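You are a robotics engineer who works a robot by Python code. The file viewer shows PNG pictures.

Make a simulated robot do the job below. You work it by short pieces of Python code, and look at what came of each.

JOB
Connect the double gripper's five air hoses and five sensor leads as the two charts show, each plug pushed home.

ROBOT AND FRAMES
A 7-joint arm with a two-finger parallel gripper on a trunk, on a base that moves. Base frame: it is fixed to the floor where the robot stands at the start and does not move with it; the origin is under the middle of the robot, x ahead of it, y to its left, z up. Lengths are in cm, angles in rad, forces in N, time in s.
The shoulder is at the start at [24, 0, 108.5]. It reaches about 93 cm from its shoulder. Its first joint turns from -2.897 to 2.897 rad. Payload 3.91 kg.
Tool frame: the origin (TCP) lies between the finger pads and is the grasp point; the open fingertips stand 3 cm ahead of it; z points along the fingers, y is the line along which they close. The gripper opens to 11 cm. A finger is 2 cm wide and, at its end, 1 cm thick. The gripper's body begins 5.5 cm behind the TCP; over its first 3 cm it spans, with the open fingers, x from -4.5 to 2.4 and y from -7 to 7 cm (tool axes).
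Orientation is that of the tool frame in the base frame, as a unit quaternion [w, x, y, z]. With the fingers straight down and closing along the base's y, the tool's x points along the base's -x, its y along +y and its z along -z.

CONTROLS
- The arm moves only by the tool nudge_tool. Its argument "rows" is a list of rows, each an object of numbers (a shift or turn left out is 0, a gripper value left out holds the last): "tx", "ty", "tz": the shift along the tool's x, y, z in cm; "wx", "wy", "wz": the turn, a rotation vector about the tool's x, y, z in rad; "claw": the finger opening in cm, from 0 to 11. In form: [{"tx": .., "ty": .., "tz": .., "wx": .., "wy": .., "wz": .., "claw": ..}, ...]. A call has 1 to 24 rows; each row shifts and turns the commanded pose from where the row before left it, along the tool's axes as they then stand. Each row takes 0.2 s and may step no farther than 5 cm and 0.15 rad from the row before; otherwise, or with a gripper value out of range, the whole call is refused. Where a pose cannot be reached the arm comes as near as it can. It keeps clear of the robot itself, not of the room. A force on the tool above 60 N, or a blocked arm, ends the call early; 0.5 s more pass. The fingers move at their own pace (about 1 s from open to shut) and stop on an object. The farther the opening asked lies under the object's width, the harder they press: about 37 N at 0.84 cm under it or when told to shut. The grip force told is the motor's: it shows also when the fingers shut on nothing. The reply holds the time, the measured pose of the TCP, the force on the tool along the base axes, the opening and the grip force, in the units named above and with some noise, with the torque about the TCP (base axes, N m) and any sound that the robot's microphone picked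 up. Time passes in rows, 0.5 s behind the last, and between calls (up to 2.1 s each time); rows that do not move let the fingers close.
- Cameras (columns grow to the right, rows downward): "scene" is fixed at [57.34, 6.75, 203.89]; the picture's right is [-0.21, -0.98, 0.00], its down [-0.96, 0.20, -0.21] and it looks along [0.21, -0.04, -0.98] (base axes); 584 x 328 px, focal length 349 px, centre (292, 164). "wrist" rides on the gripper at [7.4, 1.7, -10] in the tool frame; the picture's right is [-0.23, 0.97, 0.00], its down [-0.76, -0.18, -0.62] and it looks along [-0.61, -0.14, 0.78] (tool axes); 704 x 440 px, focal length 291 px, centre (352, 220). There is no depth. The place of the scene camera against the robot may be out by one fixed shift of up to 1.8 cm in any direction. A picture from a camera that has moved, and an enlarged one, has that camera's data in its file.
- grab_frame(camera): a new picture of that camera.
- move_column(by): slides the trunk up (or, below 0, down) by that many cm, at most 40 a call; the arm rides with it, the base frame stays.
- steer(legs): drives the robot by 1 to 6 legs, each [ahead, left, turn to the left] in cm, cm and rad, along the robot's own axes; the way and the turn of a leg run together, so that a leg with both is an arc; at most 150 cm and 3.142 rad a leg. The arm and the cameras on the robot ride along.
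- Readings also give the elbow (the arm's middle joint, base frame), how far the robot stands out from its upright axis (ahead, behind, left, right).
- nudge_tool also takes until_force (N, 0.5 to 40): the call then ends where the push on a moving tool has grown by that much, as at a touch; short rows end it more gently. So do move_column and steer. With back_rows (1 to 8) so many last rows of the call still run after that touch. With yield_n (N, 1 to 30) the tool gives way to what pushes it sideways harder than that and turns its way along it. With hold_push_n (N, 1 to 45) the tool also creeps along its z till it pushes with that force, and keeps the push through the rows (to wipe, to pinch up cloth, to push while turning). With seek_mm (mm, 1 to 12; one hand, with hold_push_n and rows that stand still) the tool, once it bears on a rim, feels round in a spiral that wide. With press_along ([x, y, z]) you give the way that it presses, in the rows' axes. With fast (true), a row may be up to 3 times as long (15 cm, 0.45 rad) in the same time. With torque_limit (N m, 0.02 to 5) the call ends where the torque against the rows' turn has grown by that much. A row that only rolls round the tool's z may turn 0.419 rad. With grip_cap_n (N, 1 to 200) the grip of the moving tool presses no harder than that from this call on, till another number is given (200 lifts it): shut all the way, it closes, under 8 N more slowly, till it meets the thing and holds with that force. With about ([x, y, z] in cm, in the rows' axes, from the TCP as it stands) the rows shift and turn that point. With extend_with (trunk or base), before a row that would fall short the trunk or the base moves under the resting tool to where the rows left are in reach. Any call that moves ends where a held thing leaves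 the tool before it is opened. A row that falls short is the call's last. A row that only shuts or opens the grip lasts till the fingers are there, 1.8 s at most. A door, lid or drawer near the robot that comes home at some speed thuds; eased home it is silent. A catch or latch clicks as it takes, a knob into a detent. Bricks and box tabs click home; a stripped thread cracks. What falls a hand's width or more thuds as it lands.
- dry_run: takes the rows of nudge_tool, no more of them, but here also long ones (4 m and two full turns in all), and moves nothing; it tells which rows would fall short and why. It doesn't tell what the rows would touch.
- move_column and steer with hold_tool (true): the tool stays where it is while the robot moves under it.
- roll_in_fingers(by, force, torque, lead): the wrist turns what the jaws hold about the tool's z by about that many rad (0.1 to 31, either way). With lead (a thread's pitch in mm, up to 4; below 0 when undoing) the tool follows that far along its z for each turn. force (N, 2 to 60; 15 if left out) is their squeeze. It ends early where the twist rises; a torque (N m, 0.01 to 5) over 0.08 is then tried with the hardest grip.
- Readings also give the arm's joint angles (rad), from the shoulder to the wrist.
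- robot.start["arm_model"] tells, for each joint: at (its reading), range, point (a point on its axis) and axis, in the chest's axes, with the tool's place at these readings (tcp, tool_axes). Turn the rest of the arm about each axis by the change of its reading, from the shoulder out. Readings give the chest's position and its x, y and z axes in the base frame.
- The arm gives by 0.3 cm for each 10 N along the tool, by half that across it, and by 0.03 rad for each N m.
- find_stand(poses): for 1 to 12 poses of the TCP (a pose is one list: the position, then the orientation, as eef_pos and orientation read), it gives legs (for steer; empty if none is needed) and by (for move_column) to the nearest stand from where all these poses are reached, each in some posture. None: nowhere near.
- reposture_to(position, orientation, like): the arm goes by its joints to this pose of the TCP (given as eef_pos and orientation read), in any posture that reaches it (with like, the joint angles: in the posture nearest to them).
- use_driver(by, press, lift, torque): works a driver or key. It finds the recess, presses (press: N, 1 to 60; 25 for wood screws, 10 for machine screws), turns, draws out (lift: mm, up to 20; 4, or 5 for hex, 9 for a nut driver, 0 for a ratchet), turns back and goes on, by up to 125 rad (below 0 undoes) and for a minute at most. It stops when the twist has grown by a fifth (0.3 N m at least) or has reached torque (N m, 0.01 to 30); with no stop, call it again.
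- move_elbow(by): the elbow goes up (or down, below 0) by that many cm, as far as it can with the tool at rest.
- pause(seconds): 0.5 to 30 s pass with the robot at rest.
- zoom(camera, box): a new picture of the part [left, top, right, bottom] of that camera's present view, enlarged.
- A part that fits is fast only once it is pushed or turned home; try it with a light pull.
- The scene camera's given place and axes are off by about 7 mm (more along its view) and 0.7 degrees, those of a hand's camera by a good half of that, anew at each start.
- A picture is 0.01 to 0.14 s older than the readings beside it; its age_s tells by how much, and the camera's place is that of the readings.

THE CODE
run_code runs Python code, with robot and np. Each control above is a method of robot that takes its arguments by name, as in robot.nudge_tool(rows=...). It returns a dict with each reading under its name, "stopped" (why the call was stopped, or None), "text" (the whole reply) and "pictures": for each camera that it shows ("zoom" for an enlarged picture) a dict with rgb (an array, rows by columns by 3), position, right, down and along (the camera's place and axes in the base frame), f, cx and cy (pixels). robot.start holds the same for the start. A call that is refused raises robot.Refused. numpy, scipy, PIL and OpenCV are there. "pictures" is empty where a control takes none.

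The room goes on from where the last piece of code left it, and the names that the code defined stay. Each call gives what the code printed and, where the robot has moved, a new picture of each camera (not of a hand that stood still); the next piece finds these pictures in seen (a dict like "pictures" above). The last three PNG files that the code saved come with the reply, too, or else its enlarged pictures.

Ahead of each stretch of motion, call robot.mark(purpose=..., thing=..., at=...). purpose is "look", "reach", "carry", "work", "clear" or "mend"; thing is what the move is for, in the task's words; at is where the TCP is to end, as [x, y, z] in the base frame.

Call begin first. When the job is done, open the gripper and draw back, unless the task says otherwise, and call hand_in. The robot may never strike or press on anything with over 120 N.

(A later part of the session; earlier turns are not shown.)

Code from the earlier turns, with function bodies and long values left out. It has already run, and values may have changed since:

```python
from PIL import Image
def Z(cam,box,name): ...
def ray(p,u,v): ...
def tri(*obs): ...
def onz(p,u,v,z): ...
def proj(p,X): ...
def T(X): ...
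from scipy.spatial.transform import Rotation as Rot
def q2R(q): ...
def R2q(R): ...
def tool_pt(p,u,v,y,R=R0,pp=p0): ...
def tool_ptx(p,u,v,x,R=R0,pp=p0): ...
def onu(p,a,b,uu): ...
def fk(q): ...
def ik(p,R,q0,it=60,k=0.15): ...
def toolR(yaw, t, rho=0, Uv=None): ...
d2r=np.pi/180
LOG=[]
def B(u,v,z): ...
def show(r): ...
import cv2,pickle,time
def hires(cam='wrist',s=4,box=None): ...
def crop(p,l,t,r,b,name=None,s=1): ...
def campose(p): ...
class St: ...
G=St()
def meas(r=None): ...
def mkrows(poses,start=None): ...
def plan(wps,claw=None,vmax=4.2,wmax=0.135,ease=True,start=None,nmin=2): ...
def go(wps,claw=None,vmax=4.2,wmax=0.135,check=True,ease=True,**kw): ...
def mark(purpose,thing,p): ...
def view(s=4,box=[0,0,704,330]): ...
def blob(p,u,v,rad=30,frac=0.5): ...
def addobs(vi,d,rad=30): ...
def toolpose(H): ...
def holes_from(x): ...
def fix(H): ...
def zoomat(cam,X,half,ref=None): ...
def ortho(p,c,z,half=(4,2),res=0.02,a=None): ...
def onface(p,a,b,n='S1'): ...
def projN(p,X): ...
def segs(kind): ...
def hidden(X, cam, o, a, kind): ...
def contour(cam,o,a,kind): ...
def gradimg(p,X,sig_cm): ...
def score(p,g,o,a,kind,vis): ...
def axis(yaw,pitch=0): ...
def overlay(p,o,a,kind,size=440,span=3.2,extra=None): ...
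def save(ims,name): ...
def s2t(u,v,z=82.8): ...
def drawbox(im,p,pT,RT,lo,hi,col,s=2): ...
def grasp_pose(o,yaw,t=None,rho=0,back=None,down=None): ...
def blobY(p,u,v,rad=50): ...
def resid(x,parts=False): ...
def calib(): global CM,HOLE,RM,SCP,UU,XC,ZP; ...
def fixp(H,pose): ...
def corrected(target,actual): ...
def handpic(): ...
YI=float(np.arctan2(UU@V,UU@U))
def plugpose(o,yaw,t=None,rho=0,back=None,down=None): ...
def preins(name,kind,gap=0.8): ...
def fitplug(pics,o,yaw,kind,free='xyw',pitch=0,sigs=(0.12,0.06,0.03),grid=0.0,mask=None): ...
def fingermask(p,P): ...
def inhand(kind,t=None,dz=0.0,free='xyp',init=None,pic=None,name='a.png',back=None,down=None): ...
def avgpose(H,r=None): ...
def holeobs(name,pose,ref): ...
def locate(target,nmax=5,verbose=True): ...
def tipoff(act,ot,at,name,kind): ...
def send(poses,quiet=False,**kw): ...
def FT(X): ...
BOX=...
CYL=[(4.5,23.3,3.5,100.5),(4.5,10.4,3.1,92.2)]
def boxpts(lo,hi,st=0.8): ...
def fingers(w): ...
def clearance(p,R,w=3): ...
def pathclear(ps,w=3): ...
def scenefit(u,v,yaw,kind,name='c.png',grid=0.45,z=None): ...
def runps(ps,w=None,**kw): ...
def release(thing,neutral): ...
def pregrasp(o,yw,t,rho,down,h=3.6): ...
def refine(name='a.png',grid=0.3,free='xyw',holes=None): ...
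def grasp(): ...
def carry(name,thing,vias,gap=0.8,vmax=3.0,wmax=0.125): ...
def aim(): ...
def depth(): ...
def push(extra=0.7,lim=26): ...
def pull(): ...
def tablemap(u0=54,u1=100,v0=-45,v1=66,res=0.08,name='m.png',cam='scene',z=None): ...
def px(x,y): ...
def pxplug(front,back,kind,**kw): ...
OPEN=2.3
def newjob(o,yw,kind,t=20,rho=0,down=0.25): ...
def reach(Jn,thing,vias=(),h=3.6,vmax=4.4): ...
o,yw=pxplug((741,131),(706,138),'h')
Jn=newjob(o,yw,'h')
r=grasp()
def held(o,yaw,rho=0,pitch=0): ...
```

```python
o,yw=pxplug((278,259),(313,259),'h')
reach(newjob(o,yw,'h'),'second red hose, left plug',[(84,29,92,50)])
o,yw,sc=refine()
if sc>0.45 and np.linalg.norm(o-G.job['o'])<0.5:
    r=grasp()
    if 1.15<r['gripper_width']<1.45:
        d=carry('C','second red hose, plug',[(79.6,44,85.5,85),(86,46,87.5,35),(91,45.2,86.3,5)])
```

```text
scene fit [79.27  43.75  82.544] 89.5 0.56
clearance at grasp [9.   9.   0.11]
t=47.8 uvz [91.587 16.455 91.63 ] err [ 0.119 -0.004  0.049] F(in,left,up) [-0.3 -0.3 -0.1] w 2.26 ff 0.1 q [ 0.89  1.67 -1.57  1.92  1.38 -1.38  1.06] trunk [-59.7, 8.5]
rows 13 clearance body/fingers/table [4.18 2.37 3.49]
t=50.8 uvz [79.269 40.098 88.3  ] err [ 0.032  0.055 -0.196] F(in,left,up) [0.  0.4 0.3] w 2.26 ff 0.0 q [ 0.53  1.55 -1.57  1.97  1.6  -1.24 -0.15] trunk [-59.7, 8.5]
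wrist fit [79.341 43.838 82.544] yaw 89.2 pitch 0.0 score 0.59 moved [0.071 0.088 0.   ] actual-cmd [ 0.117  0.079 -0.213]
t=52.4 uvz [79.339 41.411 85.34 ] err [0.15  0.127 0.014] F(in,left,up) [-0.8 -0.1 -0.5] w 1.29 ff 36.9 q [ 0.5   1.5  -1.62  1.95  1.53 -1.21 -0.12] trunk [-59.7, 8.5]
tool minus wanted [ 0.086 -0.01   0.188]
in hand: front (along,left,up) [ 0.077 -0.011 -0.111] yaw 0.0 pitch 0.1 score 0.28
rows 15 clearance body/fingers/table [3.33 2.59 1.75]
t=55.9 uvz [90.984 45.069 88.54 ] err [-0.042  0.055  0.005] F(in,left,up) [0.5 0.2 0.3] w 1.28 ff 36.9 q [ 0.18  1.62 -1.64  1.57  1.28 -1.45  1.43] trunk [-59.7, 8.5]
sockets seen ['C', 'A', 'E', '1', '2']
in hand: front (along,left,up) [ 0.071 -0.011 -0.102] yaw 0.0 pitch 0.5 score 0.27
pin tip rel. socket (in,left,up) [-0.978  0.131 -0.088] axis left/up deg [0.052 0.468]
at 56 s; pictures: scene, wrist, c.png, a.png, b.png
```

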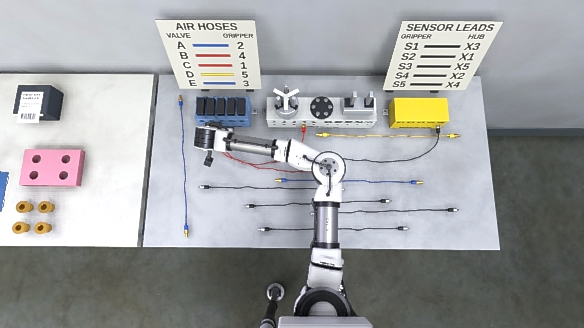

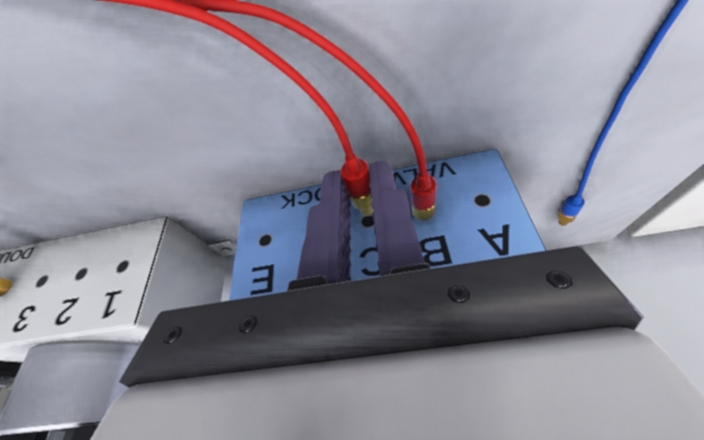

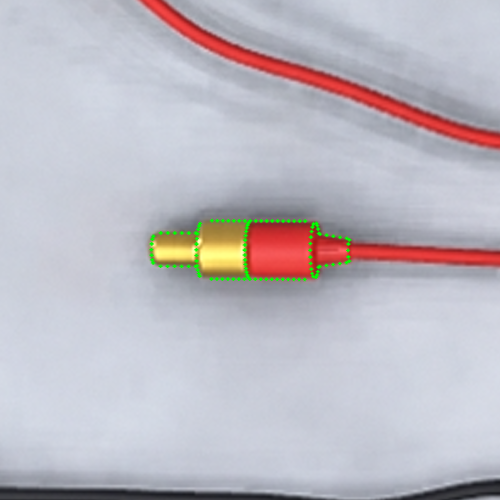

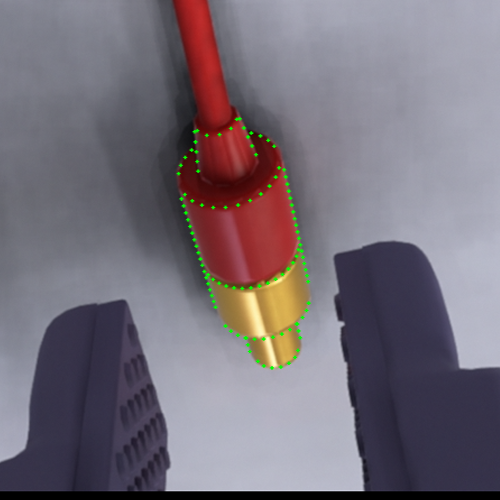

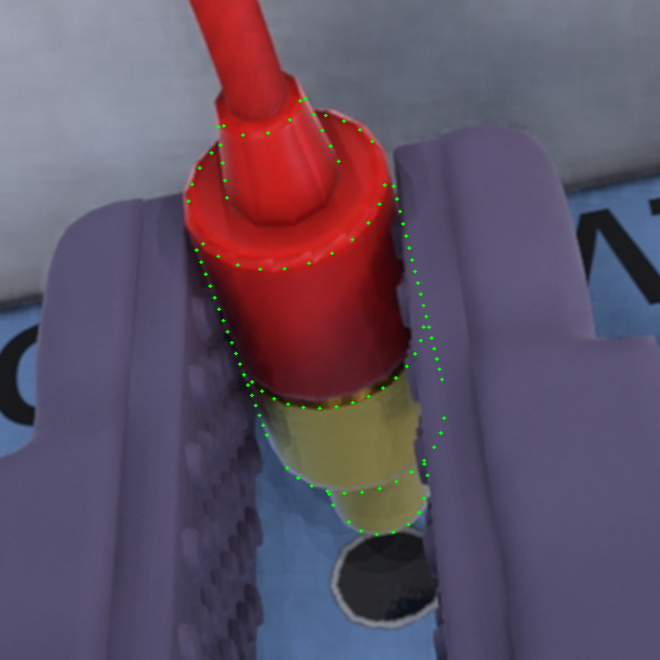

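```python
def corrected(target,actual):
    dp=(G.cmd[0]-actual[0])*np.array([0.6,0.6,0.15]);return target[0]+dp,target[1]
if push(): pull()
tablemap()
```

```text
t=57.7 uvz [93.278 44.951 88.67 ] err [-0.624  0.1    0.047] F(in,left,up) [-15.9  -2.9  -0.1] w 1.28 ff 36.4 q [ 0.15  1.61 -1.63  1.47  1.29 -1.44  1.35] trunk [-59.7, 8.5]
   | heard: snap
in hand: front (along,left,up) [ 0.062 -0.014 -0.108] yaw 0.0 pitch 0.2 score 0.25
pin tip rel. socket (in,left,up) [ 1.322 -0.004 -0.039] axis left/up deg [ 0.092 -0.74 ]
t=58.6 uvz [93.233 44.921 88.62 ] err [ 0.239  0.06  -0.003] F(in,left,up) [ 3.7  2.1 -2.4] w 1.28 ff 36.9 q [ 0.16  1.61 -1.64  1.5   1.28 -1.43  1.37] trunk [-59.7, 8.5]
   | mean force: [4.5, 0.98, -2.7]
in hand: front (along,left,up) [ 0.066 -0.01  -0.108] yaw 0.0 pitch 0.2 score 0.26
pin tip rel. socket (in,left,up) [ 1.328 -0.006 -0.028] axis left/up deg [0.156 0.221]
pull N 4.2 depth change 0.01
HOLDS
at 59 s; pictures: scene, wrist, b.png, m.png
```

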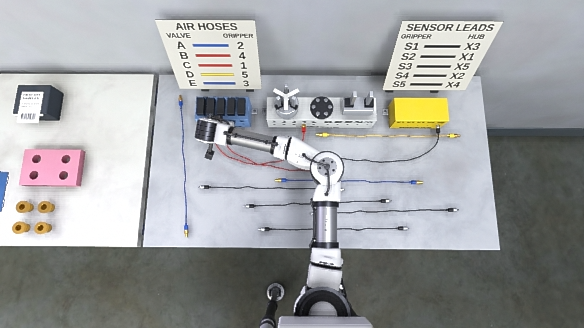

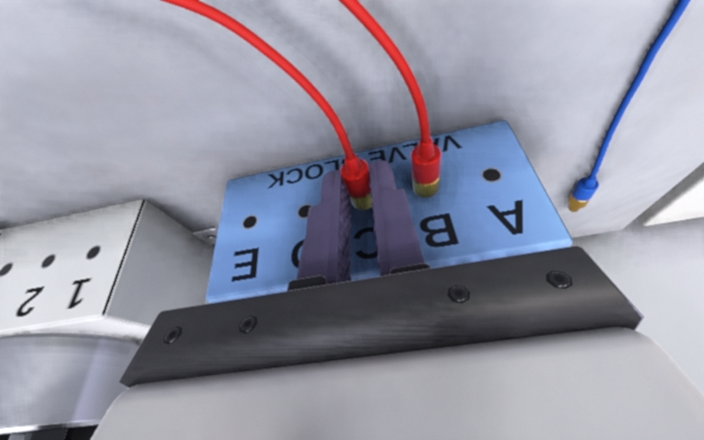

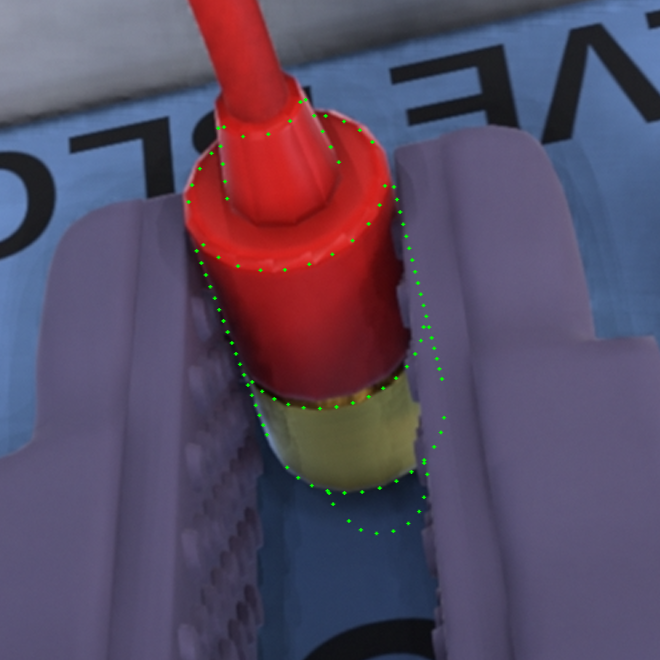

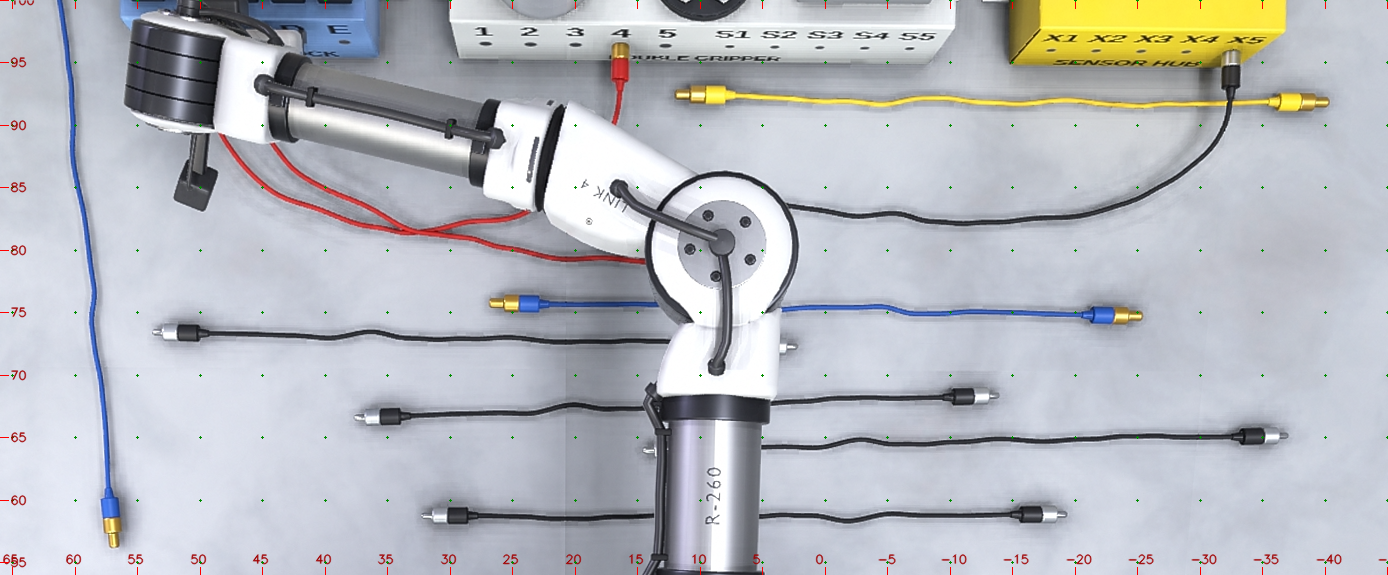

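```python
def wristmap(half=(9,6),c=None,name='m.png',res=0.02):
    c=G.job['o'] if c is None else c;H=hires('wrist',2,[0,0,704,440]);P=fixp(H,avgpose(H));t=T(c)
    tablemap(t[0]-half[1],t[0]+half[1],t[1]-half[0],t[1]+half[0],res,name,cam=P)
reach(newjob(B(78.7,4.2,ZP),-92*d2r,'h'),'second red hose, right plug',[(85,28,92.5,-40)],h=5)
o,yw,sc=refine(grid=0.9)
```

```text
clearance at grasp [9.   9.   0.11]
t=60.0 uvz [91.772 44.725 91.77 ] err [-0.068 -0.149  0.14 ] F(in,left,up) [-0.3 -0.3 -0.2] w 2.29 ff 0.0 q [ 0.18  1.65 -1.59  1.55  1.31 -1.48  1.39] trunk [-60.2, 8.0]
rows 14 clearance body/fingers/table [5.47 2.33 4.81]
t=63.3 uvz [78.769  8.531 89.94 ] err [-0.077  0.148  0.128] F(in,left,up) [-0.7 -0.5  0.3] w 2.29 ff 0.0 q [ 1.01  1.72 -1.63  2.13  1.52 -1.75  2.7 ] trunk [-60.2, 8.0]
wrist fit [78.733  4.17  82.544] yaw -90.9 pitch 0.0 score 0.60 moved [ 0.033 -0.03   0.   ] actual-cmd [-0.035  0.073  0.132]
at 63 s; pictures: scene, wrist, a.png
```

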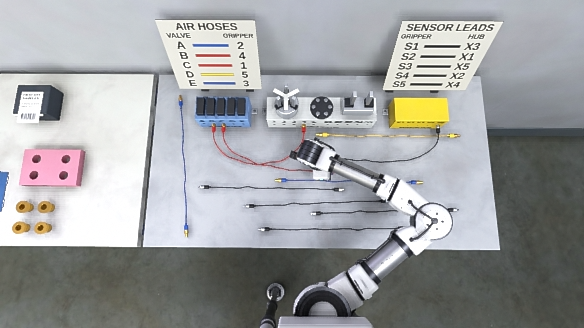

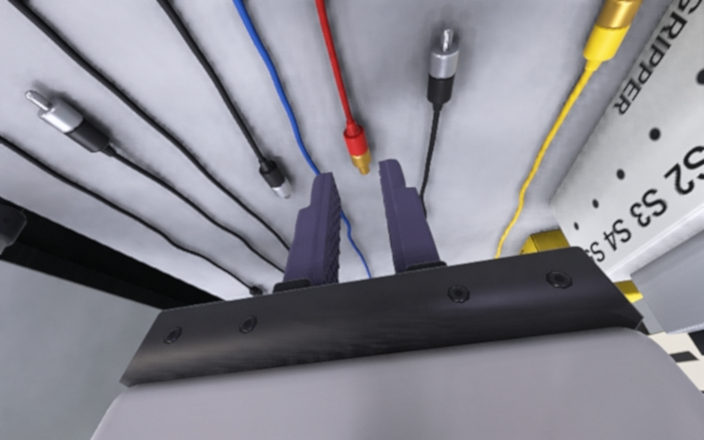

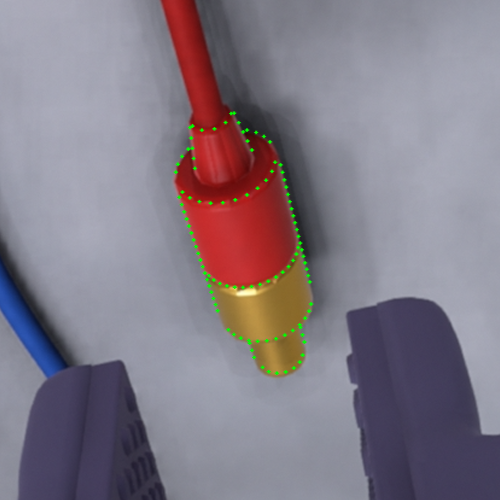

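```python
r=grasp()
if 1.15<r['gripper_width']<1.45:
    d=carry('1','second red hose, plug',[(79.8,5.5,86.3,-82),(87,14.5,88.8,-48),(90.3,24,87.8,-14)])
```

```text
t=65.3 uvz [78.706  6.607 85.06 ] err [-0.087  0.005 -0.033] F(in,left,up) [-1.9 -0.   2.8] w 1.27 ff 36.9 q [ 1.04  1.67 -1.74  2.13  1.41 -1.68  2.66] trunk [-60.2, 8.0]
tool minus wanted [-0.035 -0.092 -0.005]
in hand: front (along,left,up) [-0.119 -0.008  0.053] yaw 0.0 pitch 2.1 score 0.26
rows 14 clearance body/fingers/table [3.28 2.39 1.55]
t=68.6 uvz [91.067 27.036 88.25 ] err [ 0.05   0.029 -0.118] F(in,left,up) [-0.1  0.5 -1. ] w 1.27 ff 37.0 q [ 0.64  1.67 -1.67  1.88  1.3  -1.34  1.3 ] trunk [-60.2, 8.0]
sockets seen ['1', '3', 'E', '5', 'D']
in hand: front (along,left,up) [-0.043 -0.016  0.035] yaw 0.0 pitch 1.3 score 0.28
pin tip rel. socket (in,left,up) [-0.76   0.109 -0.116] axis left/up deg [0.043 1.094]
at 69 s; pictures: scene, wrist, b.png
```

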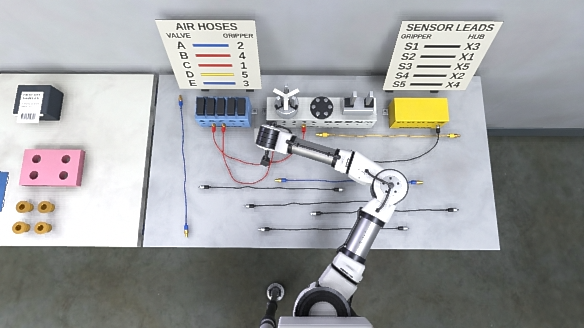

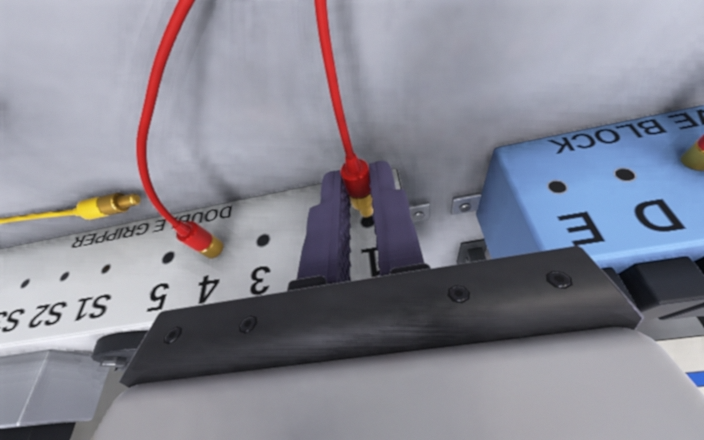

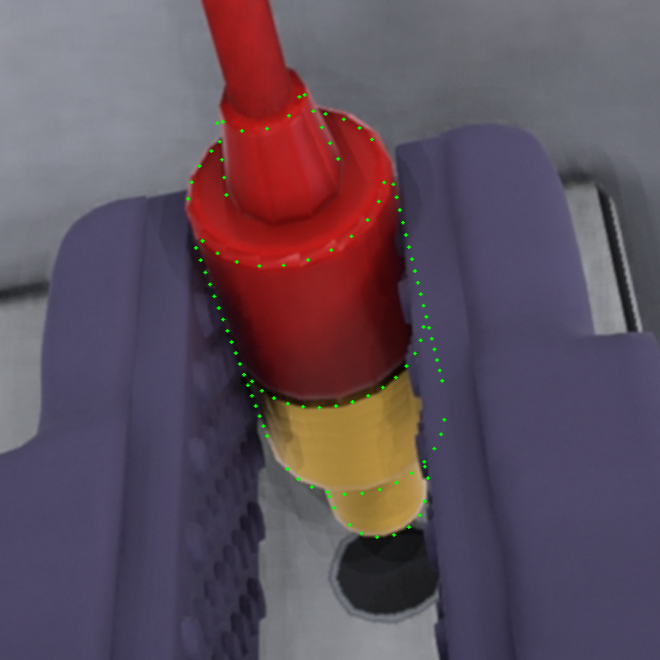

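```python
if push(): pull()
tablemap()
```

```text
t=70.5 uvz [93.179 27.053 88.46 ] err [-0.496  0.186 -0.024] F(in,left,up) [-14.8  -0.4   0.2] w 1.27 ff 37.0 q [ 0.61  1.66 -1.67  1.79  1.32 -1.34  1.23] trunk [-60.2, 8.0]
   | heard: snap
in hand: front (along,left,up) [-0.055 -0.011  0.011] yaw 0.0 pitch 0.3 score 0.28
pin tip rel. socket (in,left,up) [ 1.326  0.025 -0.041] axis left/up deg [ 0.13  -0.549]
t=71.4 uvz [93.108 26.905 88.36 ] err [ 0.293  0.028 -0.124] F(in,left,up) [ 7.4  0.6 -1.6] w 1.27 ff 37.1 q [ 0.62  1.66 -1.67  1.81  1.3  -1.33  1.25] trunk [-60.2, 8.0]
   | mean force: [7.33, -0.05, -0.97]
in hand: front (along,left,up) [-0.054 -0.014  0.009] yaw 0.0 pitch 0.3 score 0.28
pin tip rel. socket (in,left,up) [ 1.322  0.014 -0.03 ] axis left/up deg [0.074 0.521]
pull N 7.2 depth change -0.00
HOLDS
at 71 s; pictures: scene, wrist, b.png, m.png
```

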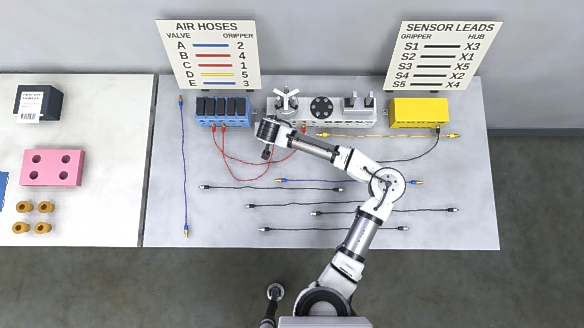

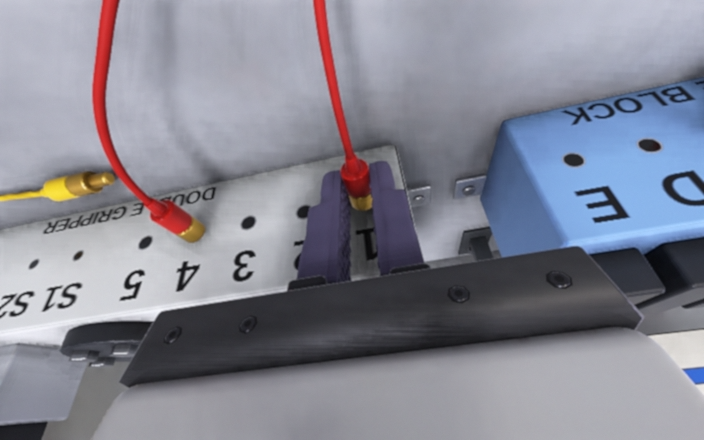

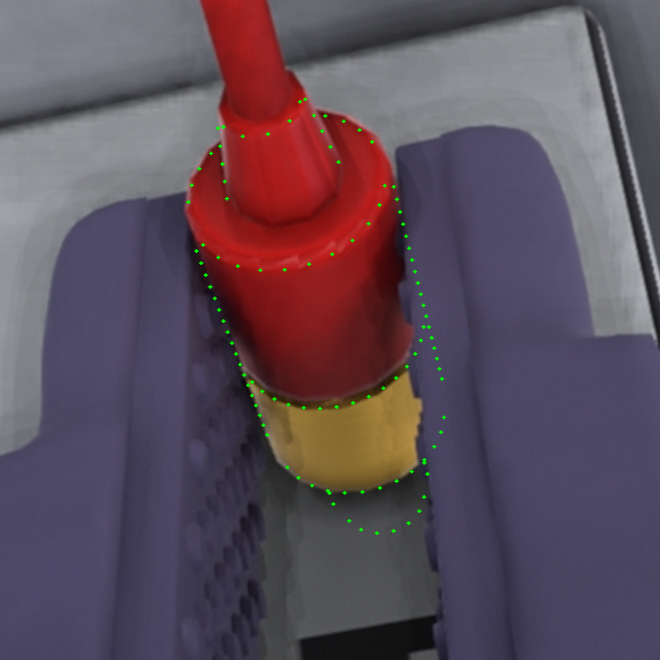

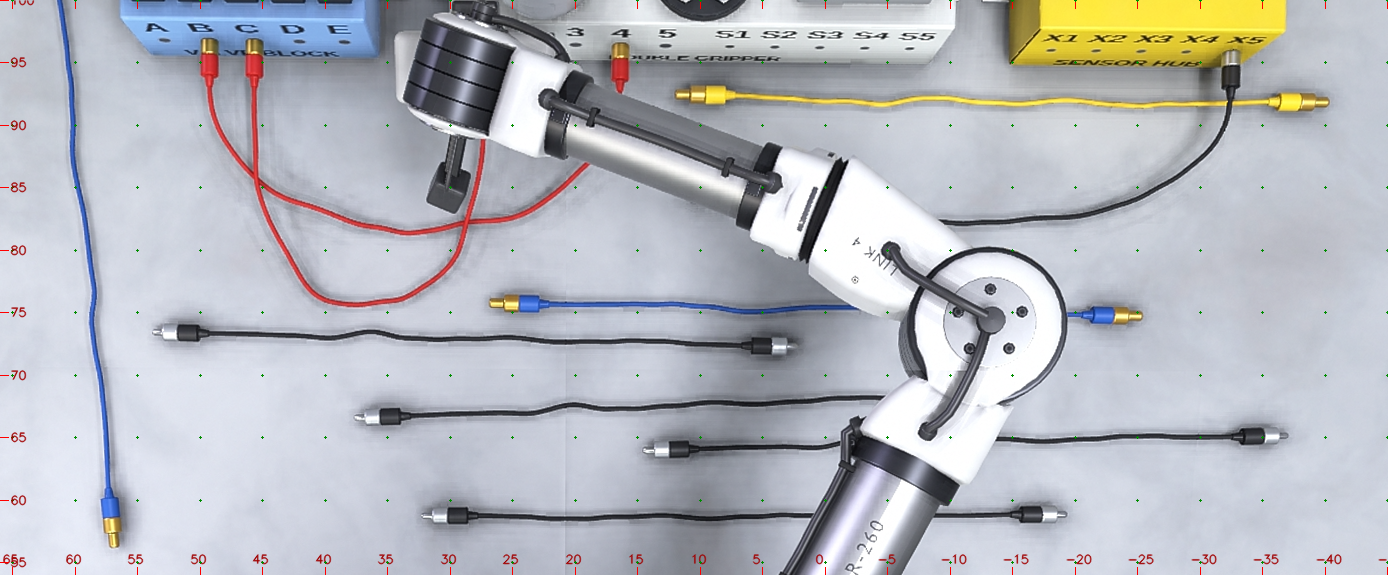

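```python
BOX[1]=(0.9,7.5,36.5,53.5,80,93.0)
o,yw=pxplug((691,94),(726,95),'h')
for t in (0,4,8,12,16):
    for rho in (-6,-9,-12,-15,-18):
        dn=0.7-0.06-0.96*np.sin(t*d2r)-1.85*np.sin(-rho*d2r)
        print(t,rho,'down %.2f'%dn,clearance(*grasp_pose(o,yw,t*d2r,rho*d2r,down=dn),2.0),'insert D',clearance(*grasp_pose(HOLE['D'],YI,t*d2r,down=dn),2.2)[:2])
```

```text
scene fit [92.465 10.745 82.544] 88.9 0.58
0 -6 down 0.45 [-0.37  0.51  0.05] insert D [0.91 0.45]
0 -9 down 0.35 [0.09 0.67 0.04] insert D [1.   0.45]
0 -12 down 0.26 [0.58 0.72 0.03] insert D [1.1  0.45]
0 -15 down 0.16 [1.09 0.76 0.03] insert D [1.19 0.45]
0 -18 down 0.07 [1.61 0.81 0.02] insert D [1.29 0.45]
4 -6 down 0.38 [-0.38  0.52  0.04] insert D [1.17 0.45]
4 -9 down 0.28 [0.1  0.69 0.04] insert D [1.27 0.45]
4 -12 down 0.19 [0.6  0.73 0.03] insert D [1.36 0.45]
4 -15 down 0.09 [1.11 0.77 0.02] insert D [1.46 0.45]
4 -18 down 0.00 [1.66 0.82 0.01] insert D [1.55 0.45]
8 -6 down 0.31 [-0.36  0.52  0.04] insert D [1.47 0.46]
8 -9 down 0.22 [0.13 0.69 0.04] insert D [1.56 0.46]
8 -12 down 0.12 [0.64 0.73 0.03] insert D [1.65 0.46]
8 -15 down 0.03 [1.18 0.77 0.02] insert D [1.74 0.46]
8 -18 down -0.07 [1.62 0.82 0.01] insert D [1.83 0.46]
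12 -6 down 0.25 [-0.28  0.52  0.04] insert D [1.76 0.47]
12 -9 down 0.15 [0.21 0.68 0.03] insert D [1.85 0.47]
12 -12 down 0.06 [0.72 0.73 0.03] insert D [1.95 0.47]
12 -15 down -0.04 [1.03 0.77 0.02] insert D [2.04 0.47]
12 -18 down -0.13 [1.42 0.82 0.01] insert D [2.13 0.47]
16 -6 down 0.18 [-0.12  0.52  0.04] insert D [2.12 0.49]
16 -9 down 0.09 [0.18 0.68 0.03] insert D [2.21 0.49]
16 -12 down -0.01 [0.51 0.73 0.02] insert D [2.3  0.49]
16 -15 down -0.10 [0.79 0.77 0.02] insert D [2.4  0.49]
16 -18 down -0.20 [1.19 0.82 0.01] insert D [2.49 0.49]
at 71 s; pictures: c.png
```

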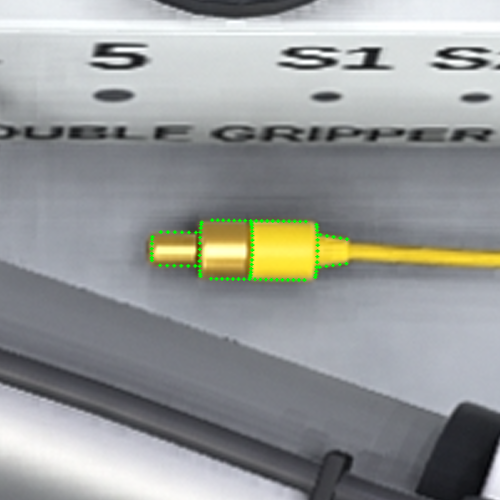

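```python
OPEN=2.1
reach(newjob(o,yw,'h',t=2,rho=-11,down=0.26),'yellow hose, left plug',[(88.5,17,94,50)],h=4.5)
o,yw,sc=refine(holes='S1')
```

```text
clearance at grasp [0.41 0.67 0.02]
t=73.0 uvz [91.599 26.791 91.44 ] err [-0.061 -0.099 -0.051] F(in,left,up) [0.  0.7 0.6] w 2.29 ff 0.0 q [ 0.64  1.7  -1.62  1.86  1.35 -1.37  1.26] trunk [-60.2, 8.0]
rows 14 clearance body/fingers/table [2.72 1.53 4.43]
t=76.2 uvz [91.049  9.043 89.61 ] err [-0.003 -0.017 -0.037] F(in,left,up) [-0.2 -0.5  0.4] w 2.12 ff 0.0 q [ 1.01  1.63 -1.59  1.83  1.5  -1.39 -0.73] trunk [-60.2, 8.0]
sockets seen {'S1': ([-0.09, -0.06, 0.32], 48), 'S2': ([-0.1, -0.06, 0.32], 48), 'S3': ([-0.11, -0.06, 0.32], 48)} 
 pose shift [-0.019 -0.107 -0.028] [-0.085  0.158 -0.168] res [ 0.1 -0.1 -0.  -0.1 -0.  -0.1]
wrist fit [92.427 10.742 82.544] yaw 89.4 pitch 0.0 score 0.68 moved [-0.038 -0.003  0.   ] actual-cmd [ 0.017 -0.07  -0.14 ]
at 76 s; pictures: scene, wrist, a.png
```

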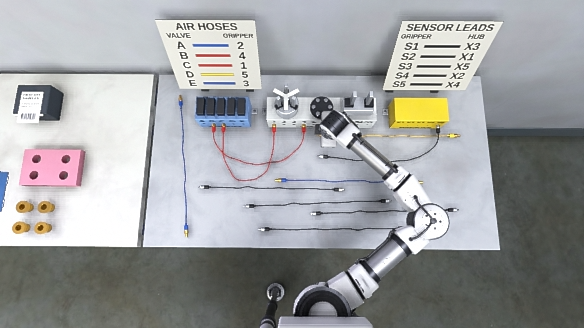

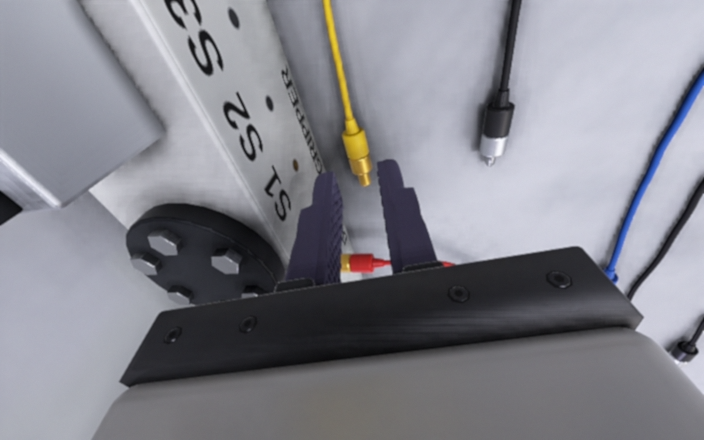

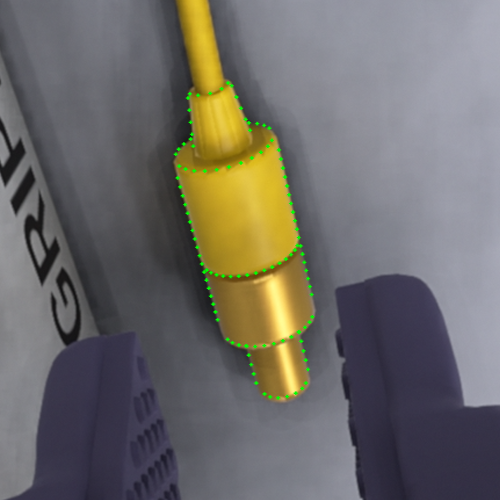

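```python
def grasp(guard=None):
    J=G.job;o,yw,pt,sc=J['fit']
    want=grasp_pose(o,yw,J['t'],J['rho'],down=J['down']);tg=corrected(want,J['act'])
    ps=plan([tg],claw=None,vmax=1.6)
    if guard:
        r=send(ps,until_force=guard)
        if r['stopped'] and np.linalg.norm(meas()[0]-tg[0])>0.3: print('stopped early');return r
        r=send([(G.cmd[0],G.cmd[1],0.0)])
    else: r=send(ps+[(tg[0],tg[1],0.0)])
    J['o']=o;J['yw']=yw
    hp=handpic();p,R=avgpose(hp)
    J['dz']=float(np.clip(0.6*(want[0]-p)[2],-0.2,0.2));print('tool minus wanted',T(p-want[0]))
    J['ot'],J['at']=inhand(J['kind'],J['t'],dz=J['dz'],down=J['down'],pic=hp,name='b.png');J['ih']=G.ih
    return r
r=grasp(guard=8)
```

```text
t=78.8 uvz [92.017  9.156 85.75 ] err [ 0.138 -0.079  0.497] F(in,left,up) [-1.8  0.2  2.9] w 2.12 ff 0.1 q [ 0.99  1.59 -1.65  1.8   1.44 -1.33 -0.74] trunk [-59.9, 8.3]
   | stopped in row 4: the force on the tool changed by as much as was asked; the commanded pose now lies on the row's line, as far along as the tool got
stopped early
at 79 s; pictures: scene, wrist
```

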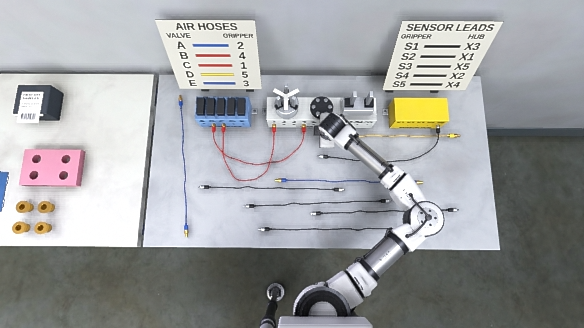

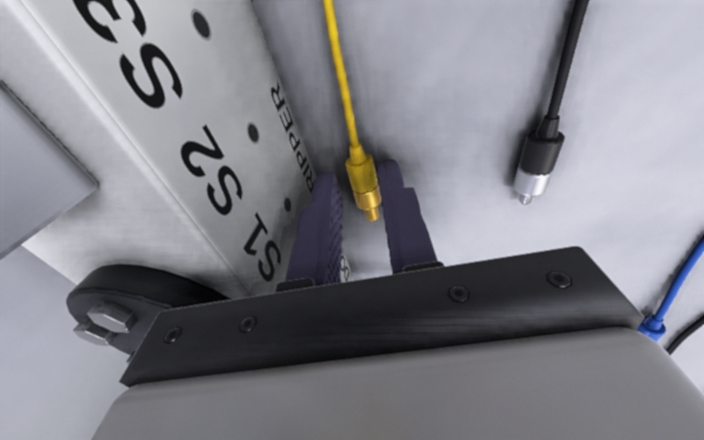

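```python
print(r['ft_force'],r['wrist_torque'],'T',T(np.array(r['ft_force'])),T(np.array(r['wrist_torque'])))
print('before',LOG[-2]['ft_force'],T(np.array(LOG[-2]['wrist_torque'])))
act=locate('S1');print(T(act[0]),clearance(*act,2.1),T(Rot.from_matrix(act[1]@G.cmd[1].T).as_rotvec()))
hp=handpic();Image.fromarray(hp['rgb']).save('a.png')
zz=zoomat('scene',act[0]+np.array([0,0,6]),40);im=cv2.resize(zz['rgb'],None,fx=2,fy=2,interpolation=cv2.INTER_CUBIC)
drawbox(im,zz,act[0],act[1],(-2.4,-5.4,-8.5),(2.4,5.4,-5.5),(0,255,0));Image.fromarray(im).save('b.png')
z=robot.zoom(camera='wrist',box=[40,220,300,400])['pictures']['zoom'];Image.fromarray(cv2.convertScaleAbs(z['rgb'],alpha=1.6)).save('c.png')
```

```text
[-1.7, 0.6, 2.9] [-0.03, -0.2, -0.01] T [-1.787  0.235  2.9  ] [ 0.012 -0.202 -0.01 ]
before [-0.3, -0.4, 0.4] [-0.02  -0.004 -0.02 ]
sockets seen {'S1': ([0.01, -0.15, 0.32], 48), 'S2': ([-0.01, -0.15, 0.32], 48), 'S3': ([-0.02, -0.15, 0.33], 48)} 
 pose shift [-0.03  -0.023 -0.106] [ 0.195  0.07  -0.188] res [ 0.  -0.1 -0.  -0.2  0.1  0.1]
[92.031  9.129 85.664] [0.35 0.53 0.44] [-0.001 -0.008 -0.005]
at 79 s; pictures: a.png, b.png, c.png
```

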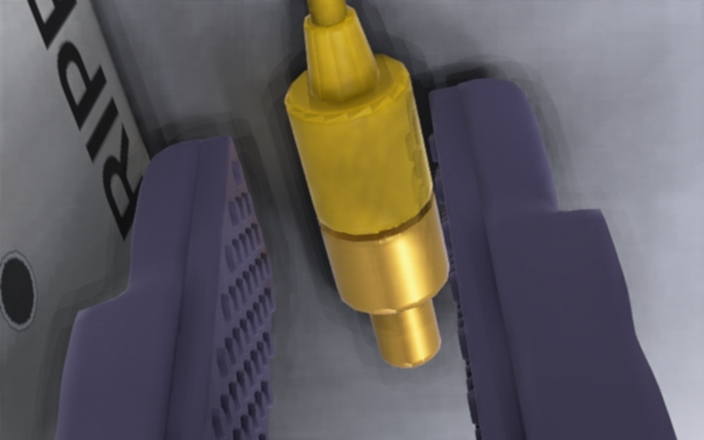

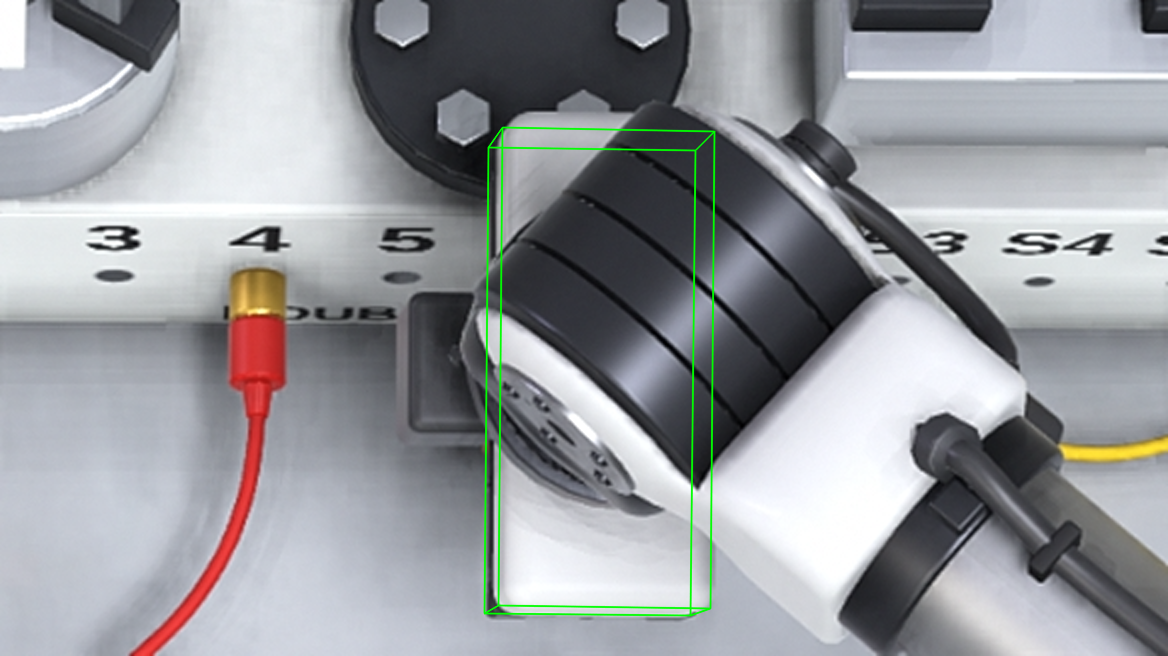

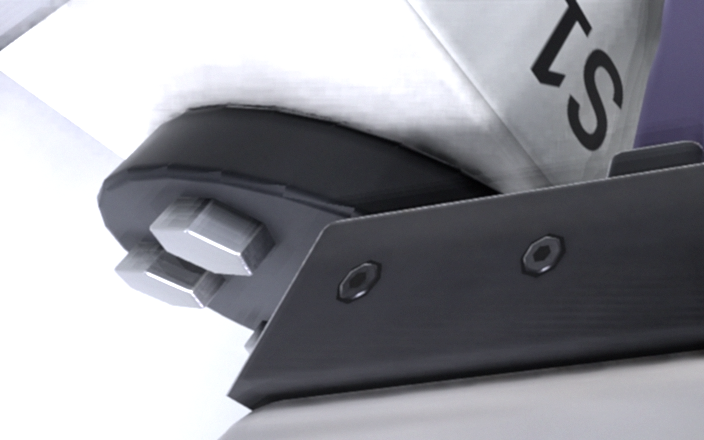

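```python
CYL[1]=(4.2,10.4,3.2,92.1);CYL[0]=(4.3,23.3,3.5,100.5)
J=G.job;o,yw,pt,sc=J['fit'];o2=o-UU*0.5
want=grasp_pose(o2,yw,J['t'],J['rho'],down=J['down']);print(clearance(*act,2.1),clearance(*want,2.1),T(want[0]))
mark('reach','yellow hose, left plug',want[0])
tg=(want[0]-UU*0.05,want[1])
mid=tg[0]+np.array([0,0,0.5])-UU*0.05
r=send([(mid,tg[1],None),(tg[0]+np.array([0,0,0.2]),tg[1],None),(tg[0],tg[1],None)],until_force=8)
if not r['stopped']:
    r=send([(G.cmd[0],G.cmd[1],0.0)])
    hp=handpic();p,R=avgpose(hp);J['o']=o2;J['yw']=yw
    J['dz']=float(np.clip(0.6*(want[0]-p)[2],-0.2,0.2));print('tool minus wanted',T(p-want[0]))
    J['ot'],J['at']=inhand(J['kind'],J['t'],dz=J['dz'],down=J['down'],pic=hp,name='b.png');J['ih']=G.ih
```

```text
[0.06 0.53 0.44] [0.55 1.19 0.02] [91.389  9.199 85.232]
t=79.7 uvz [91.499  9.189 85.48 ] err [ 0.16  -0.01   0.248] F(in,left,up) [ 0.6 -1.6  5.1] w 2.08 ff 0.1 q [ 1.    1.58 -1.66  1.82  1.44 -1.33 -0.73] trunk [-59.9, 8.3]
t=80.5 uvz [91.299  9.311 85.21 ] err [-0.04   0.111 -0.022] F(in,left,up) [-0.8 -0.8  2.8] w 1.29 ff 36.8 q [ 1.    1.58 -1.66  1.82  1.44 -1.33 -0.74] trunk [-59.9, 8.3]
   | mean force: [-1.08, -1.29, 3.55]
tool minus wanted [-0.054  0.135 -0.031]
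in hand: front (along,left,up) [ 0.002 -0.004  0.065] yaw 0.0 pitch 1.9 score 0.32
at 81 s; pictures: scene, wrist, b.png
```

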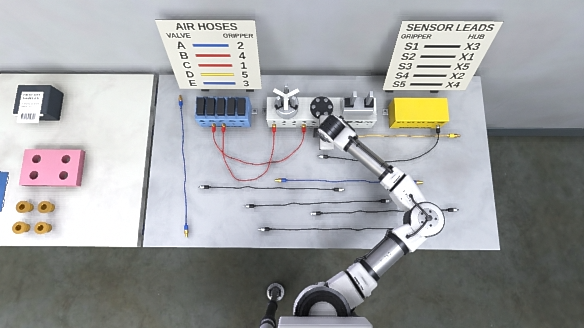

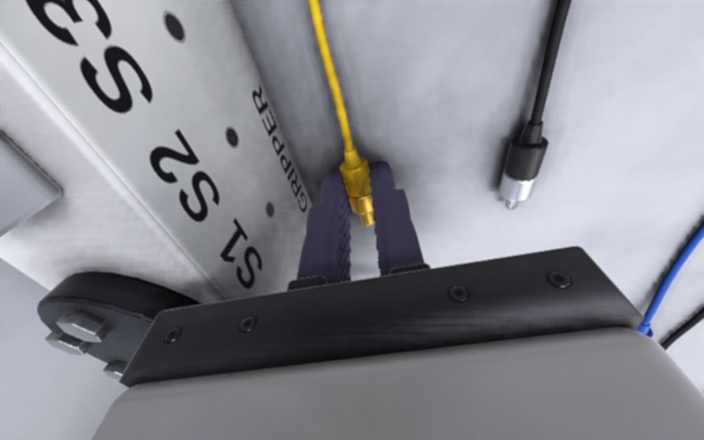

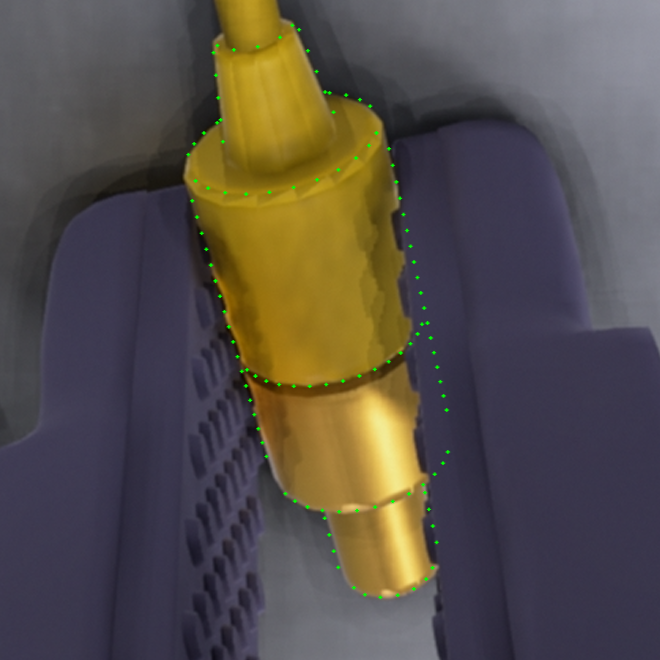

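```python
d=carry('D','yellow hose, plug',[(90.6,11.0,85.8,90,-10),(88,16,89.3,92,-6),(87,34,89.8,85),(88.5,41,88.5,45),(91.5,41.6,86.5,8)],vmax=3.2)
tablemap()
```

```text
rows 23 clearance body/fingers/table [1.19 2.12 1.54]
t=85.6 uvz [92.03  41.427 88.41 ] err [ 0.048 -0.068 -0.118] F(in,left,up) [-0.4 -0.8 -0.2] w 1.29 ff 37.6 q [ 0.19  1.68 -1.69  1.37  1.67 -1.46  1.17] trunk [-59.9, 8.3]
sockets seen ['D', 'A', '2', '3']
in hand: front (along,left,up) [-0.007  0.015  0.087] yaw 0.0 pitch 2.8 score 0.26
pin tip rel. socket (in,left,up) [-0.825  0.006 -0.077] axis left/up deg [0.177 2.725]
at 86 s; pictures: scene, wrist, b.png, m.png
```

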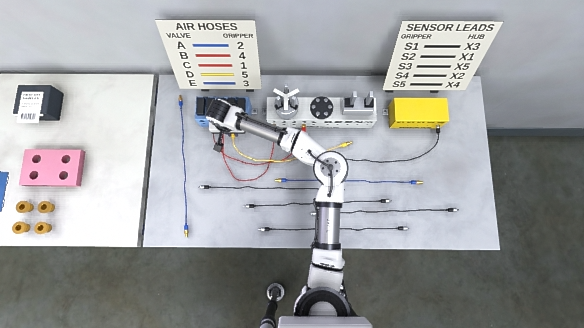

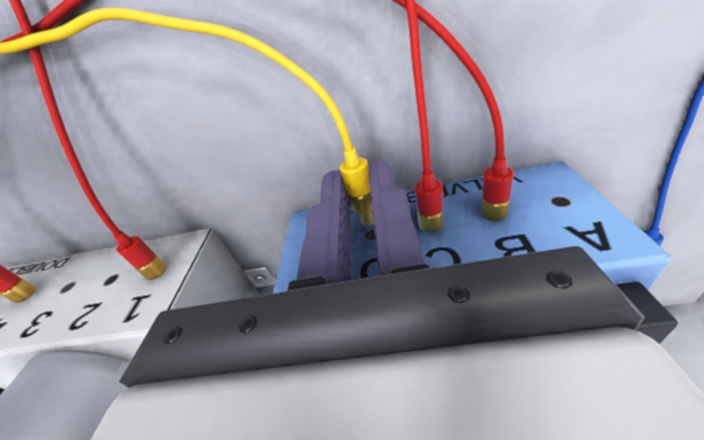

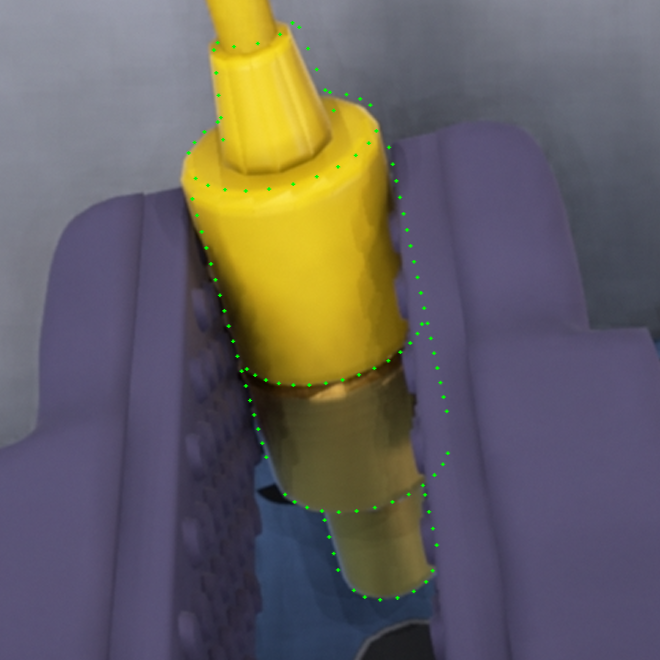

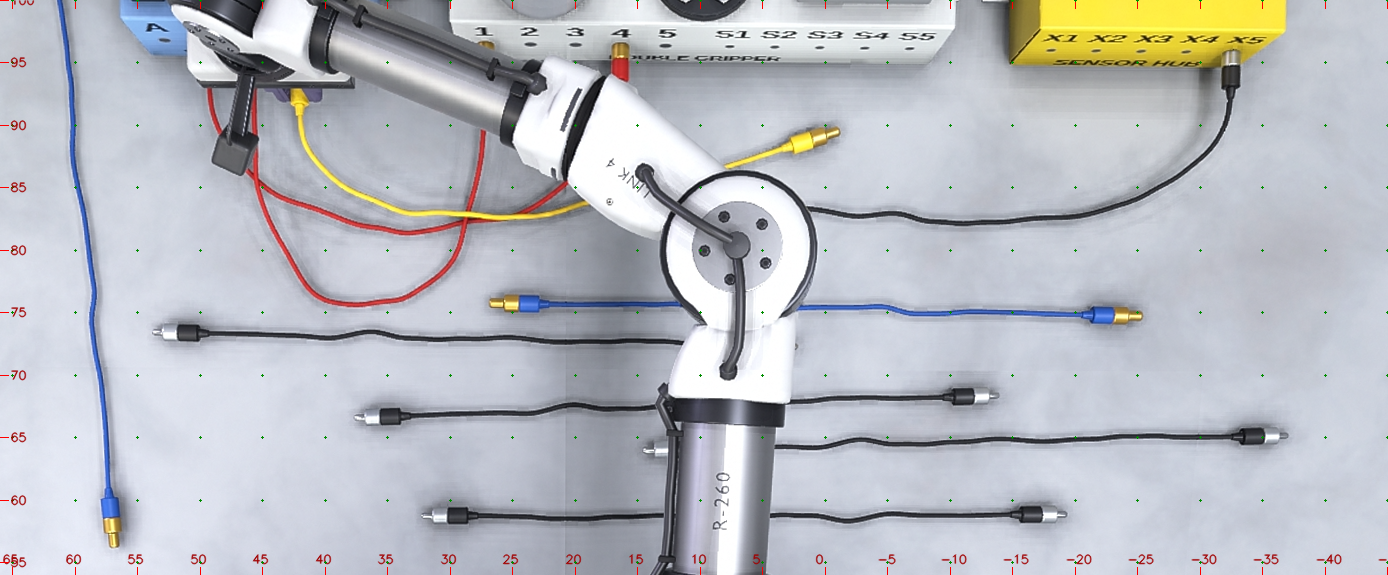

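```python
if push(): pull()
tablemap()
```

```text
t=87.5 uvz [94.135 41.432 88.61 ] err [-0.572 -0.026  0.005] F(in,left,up) [-16.5  -3.9   0.3] w 1.29 ff 37.2 q [ 0.15  1.66 -1.68  1.25  1.68 -1.49  1.09] trunk [-59.9, 8.3]
   | heard: snap
in hand: front (along,left,up) [0.006 0.019 0.178] yaw 0.0 pitch 6.6 score 0.23
pin tip rel. socket (in,left,up) [1.204 0.03  0.274] axis left/up deg [0.361 5.452]
t=88.3 uvz [94.01  41.345 88.61 ] err [ 0.231 -0.124  0.005] F(in,left,up) [4.2 0.8 1.4] w 1.29 ff 37.3 q [ 0.16  1.68 -1.7   1.28  1.68 -1.46  1.11] trunk [-59.9, 8.3]
   | mean force: [4.28, -0.16, 1.3]
in hand: front (along,left,up) [-0.002 -0.003  0.125] yaw 0.0 pitch 4.4 score 0.26
pin tip rel. socket (in,left,up) [1.188 0.007 0.189] axis left/up deg [0.199 4.676]
pull N 4.2 depth change -0.02
HOLDS
at 88 s; pictures: scene, wrist, b.png, m.png
```

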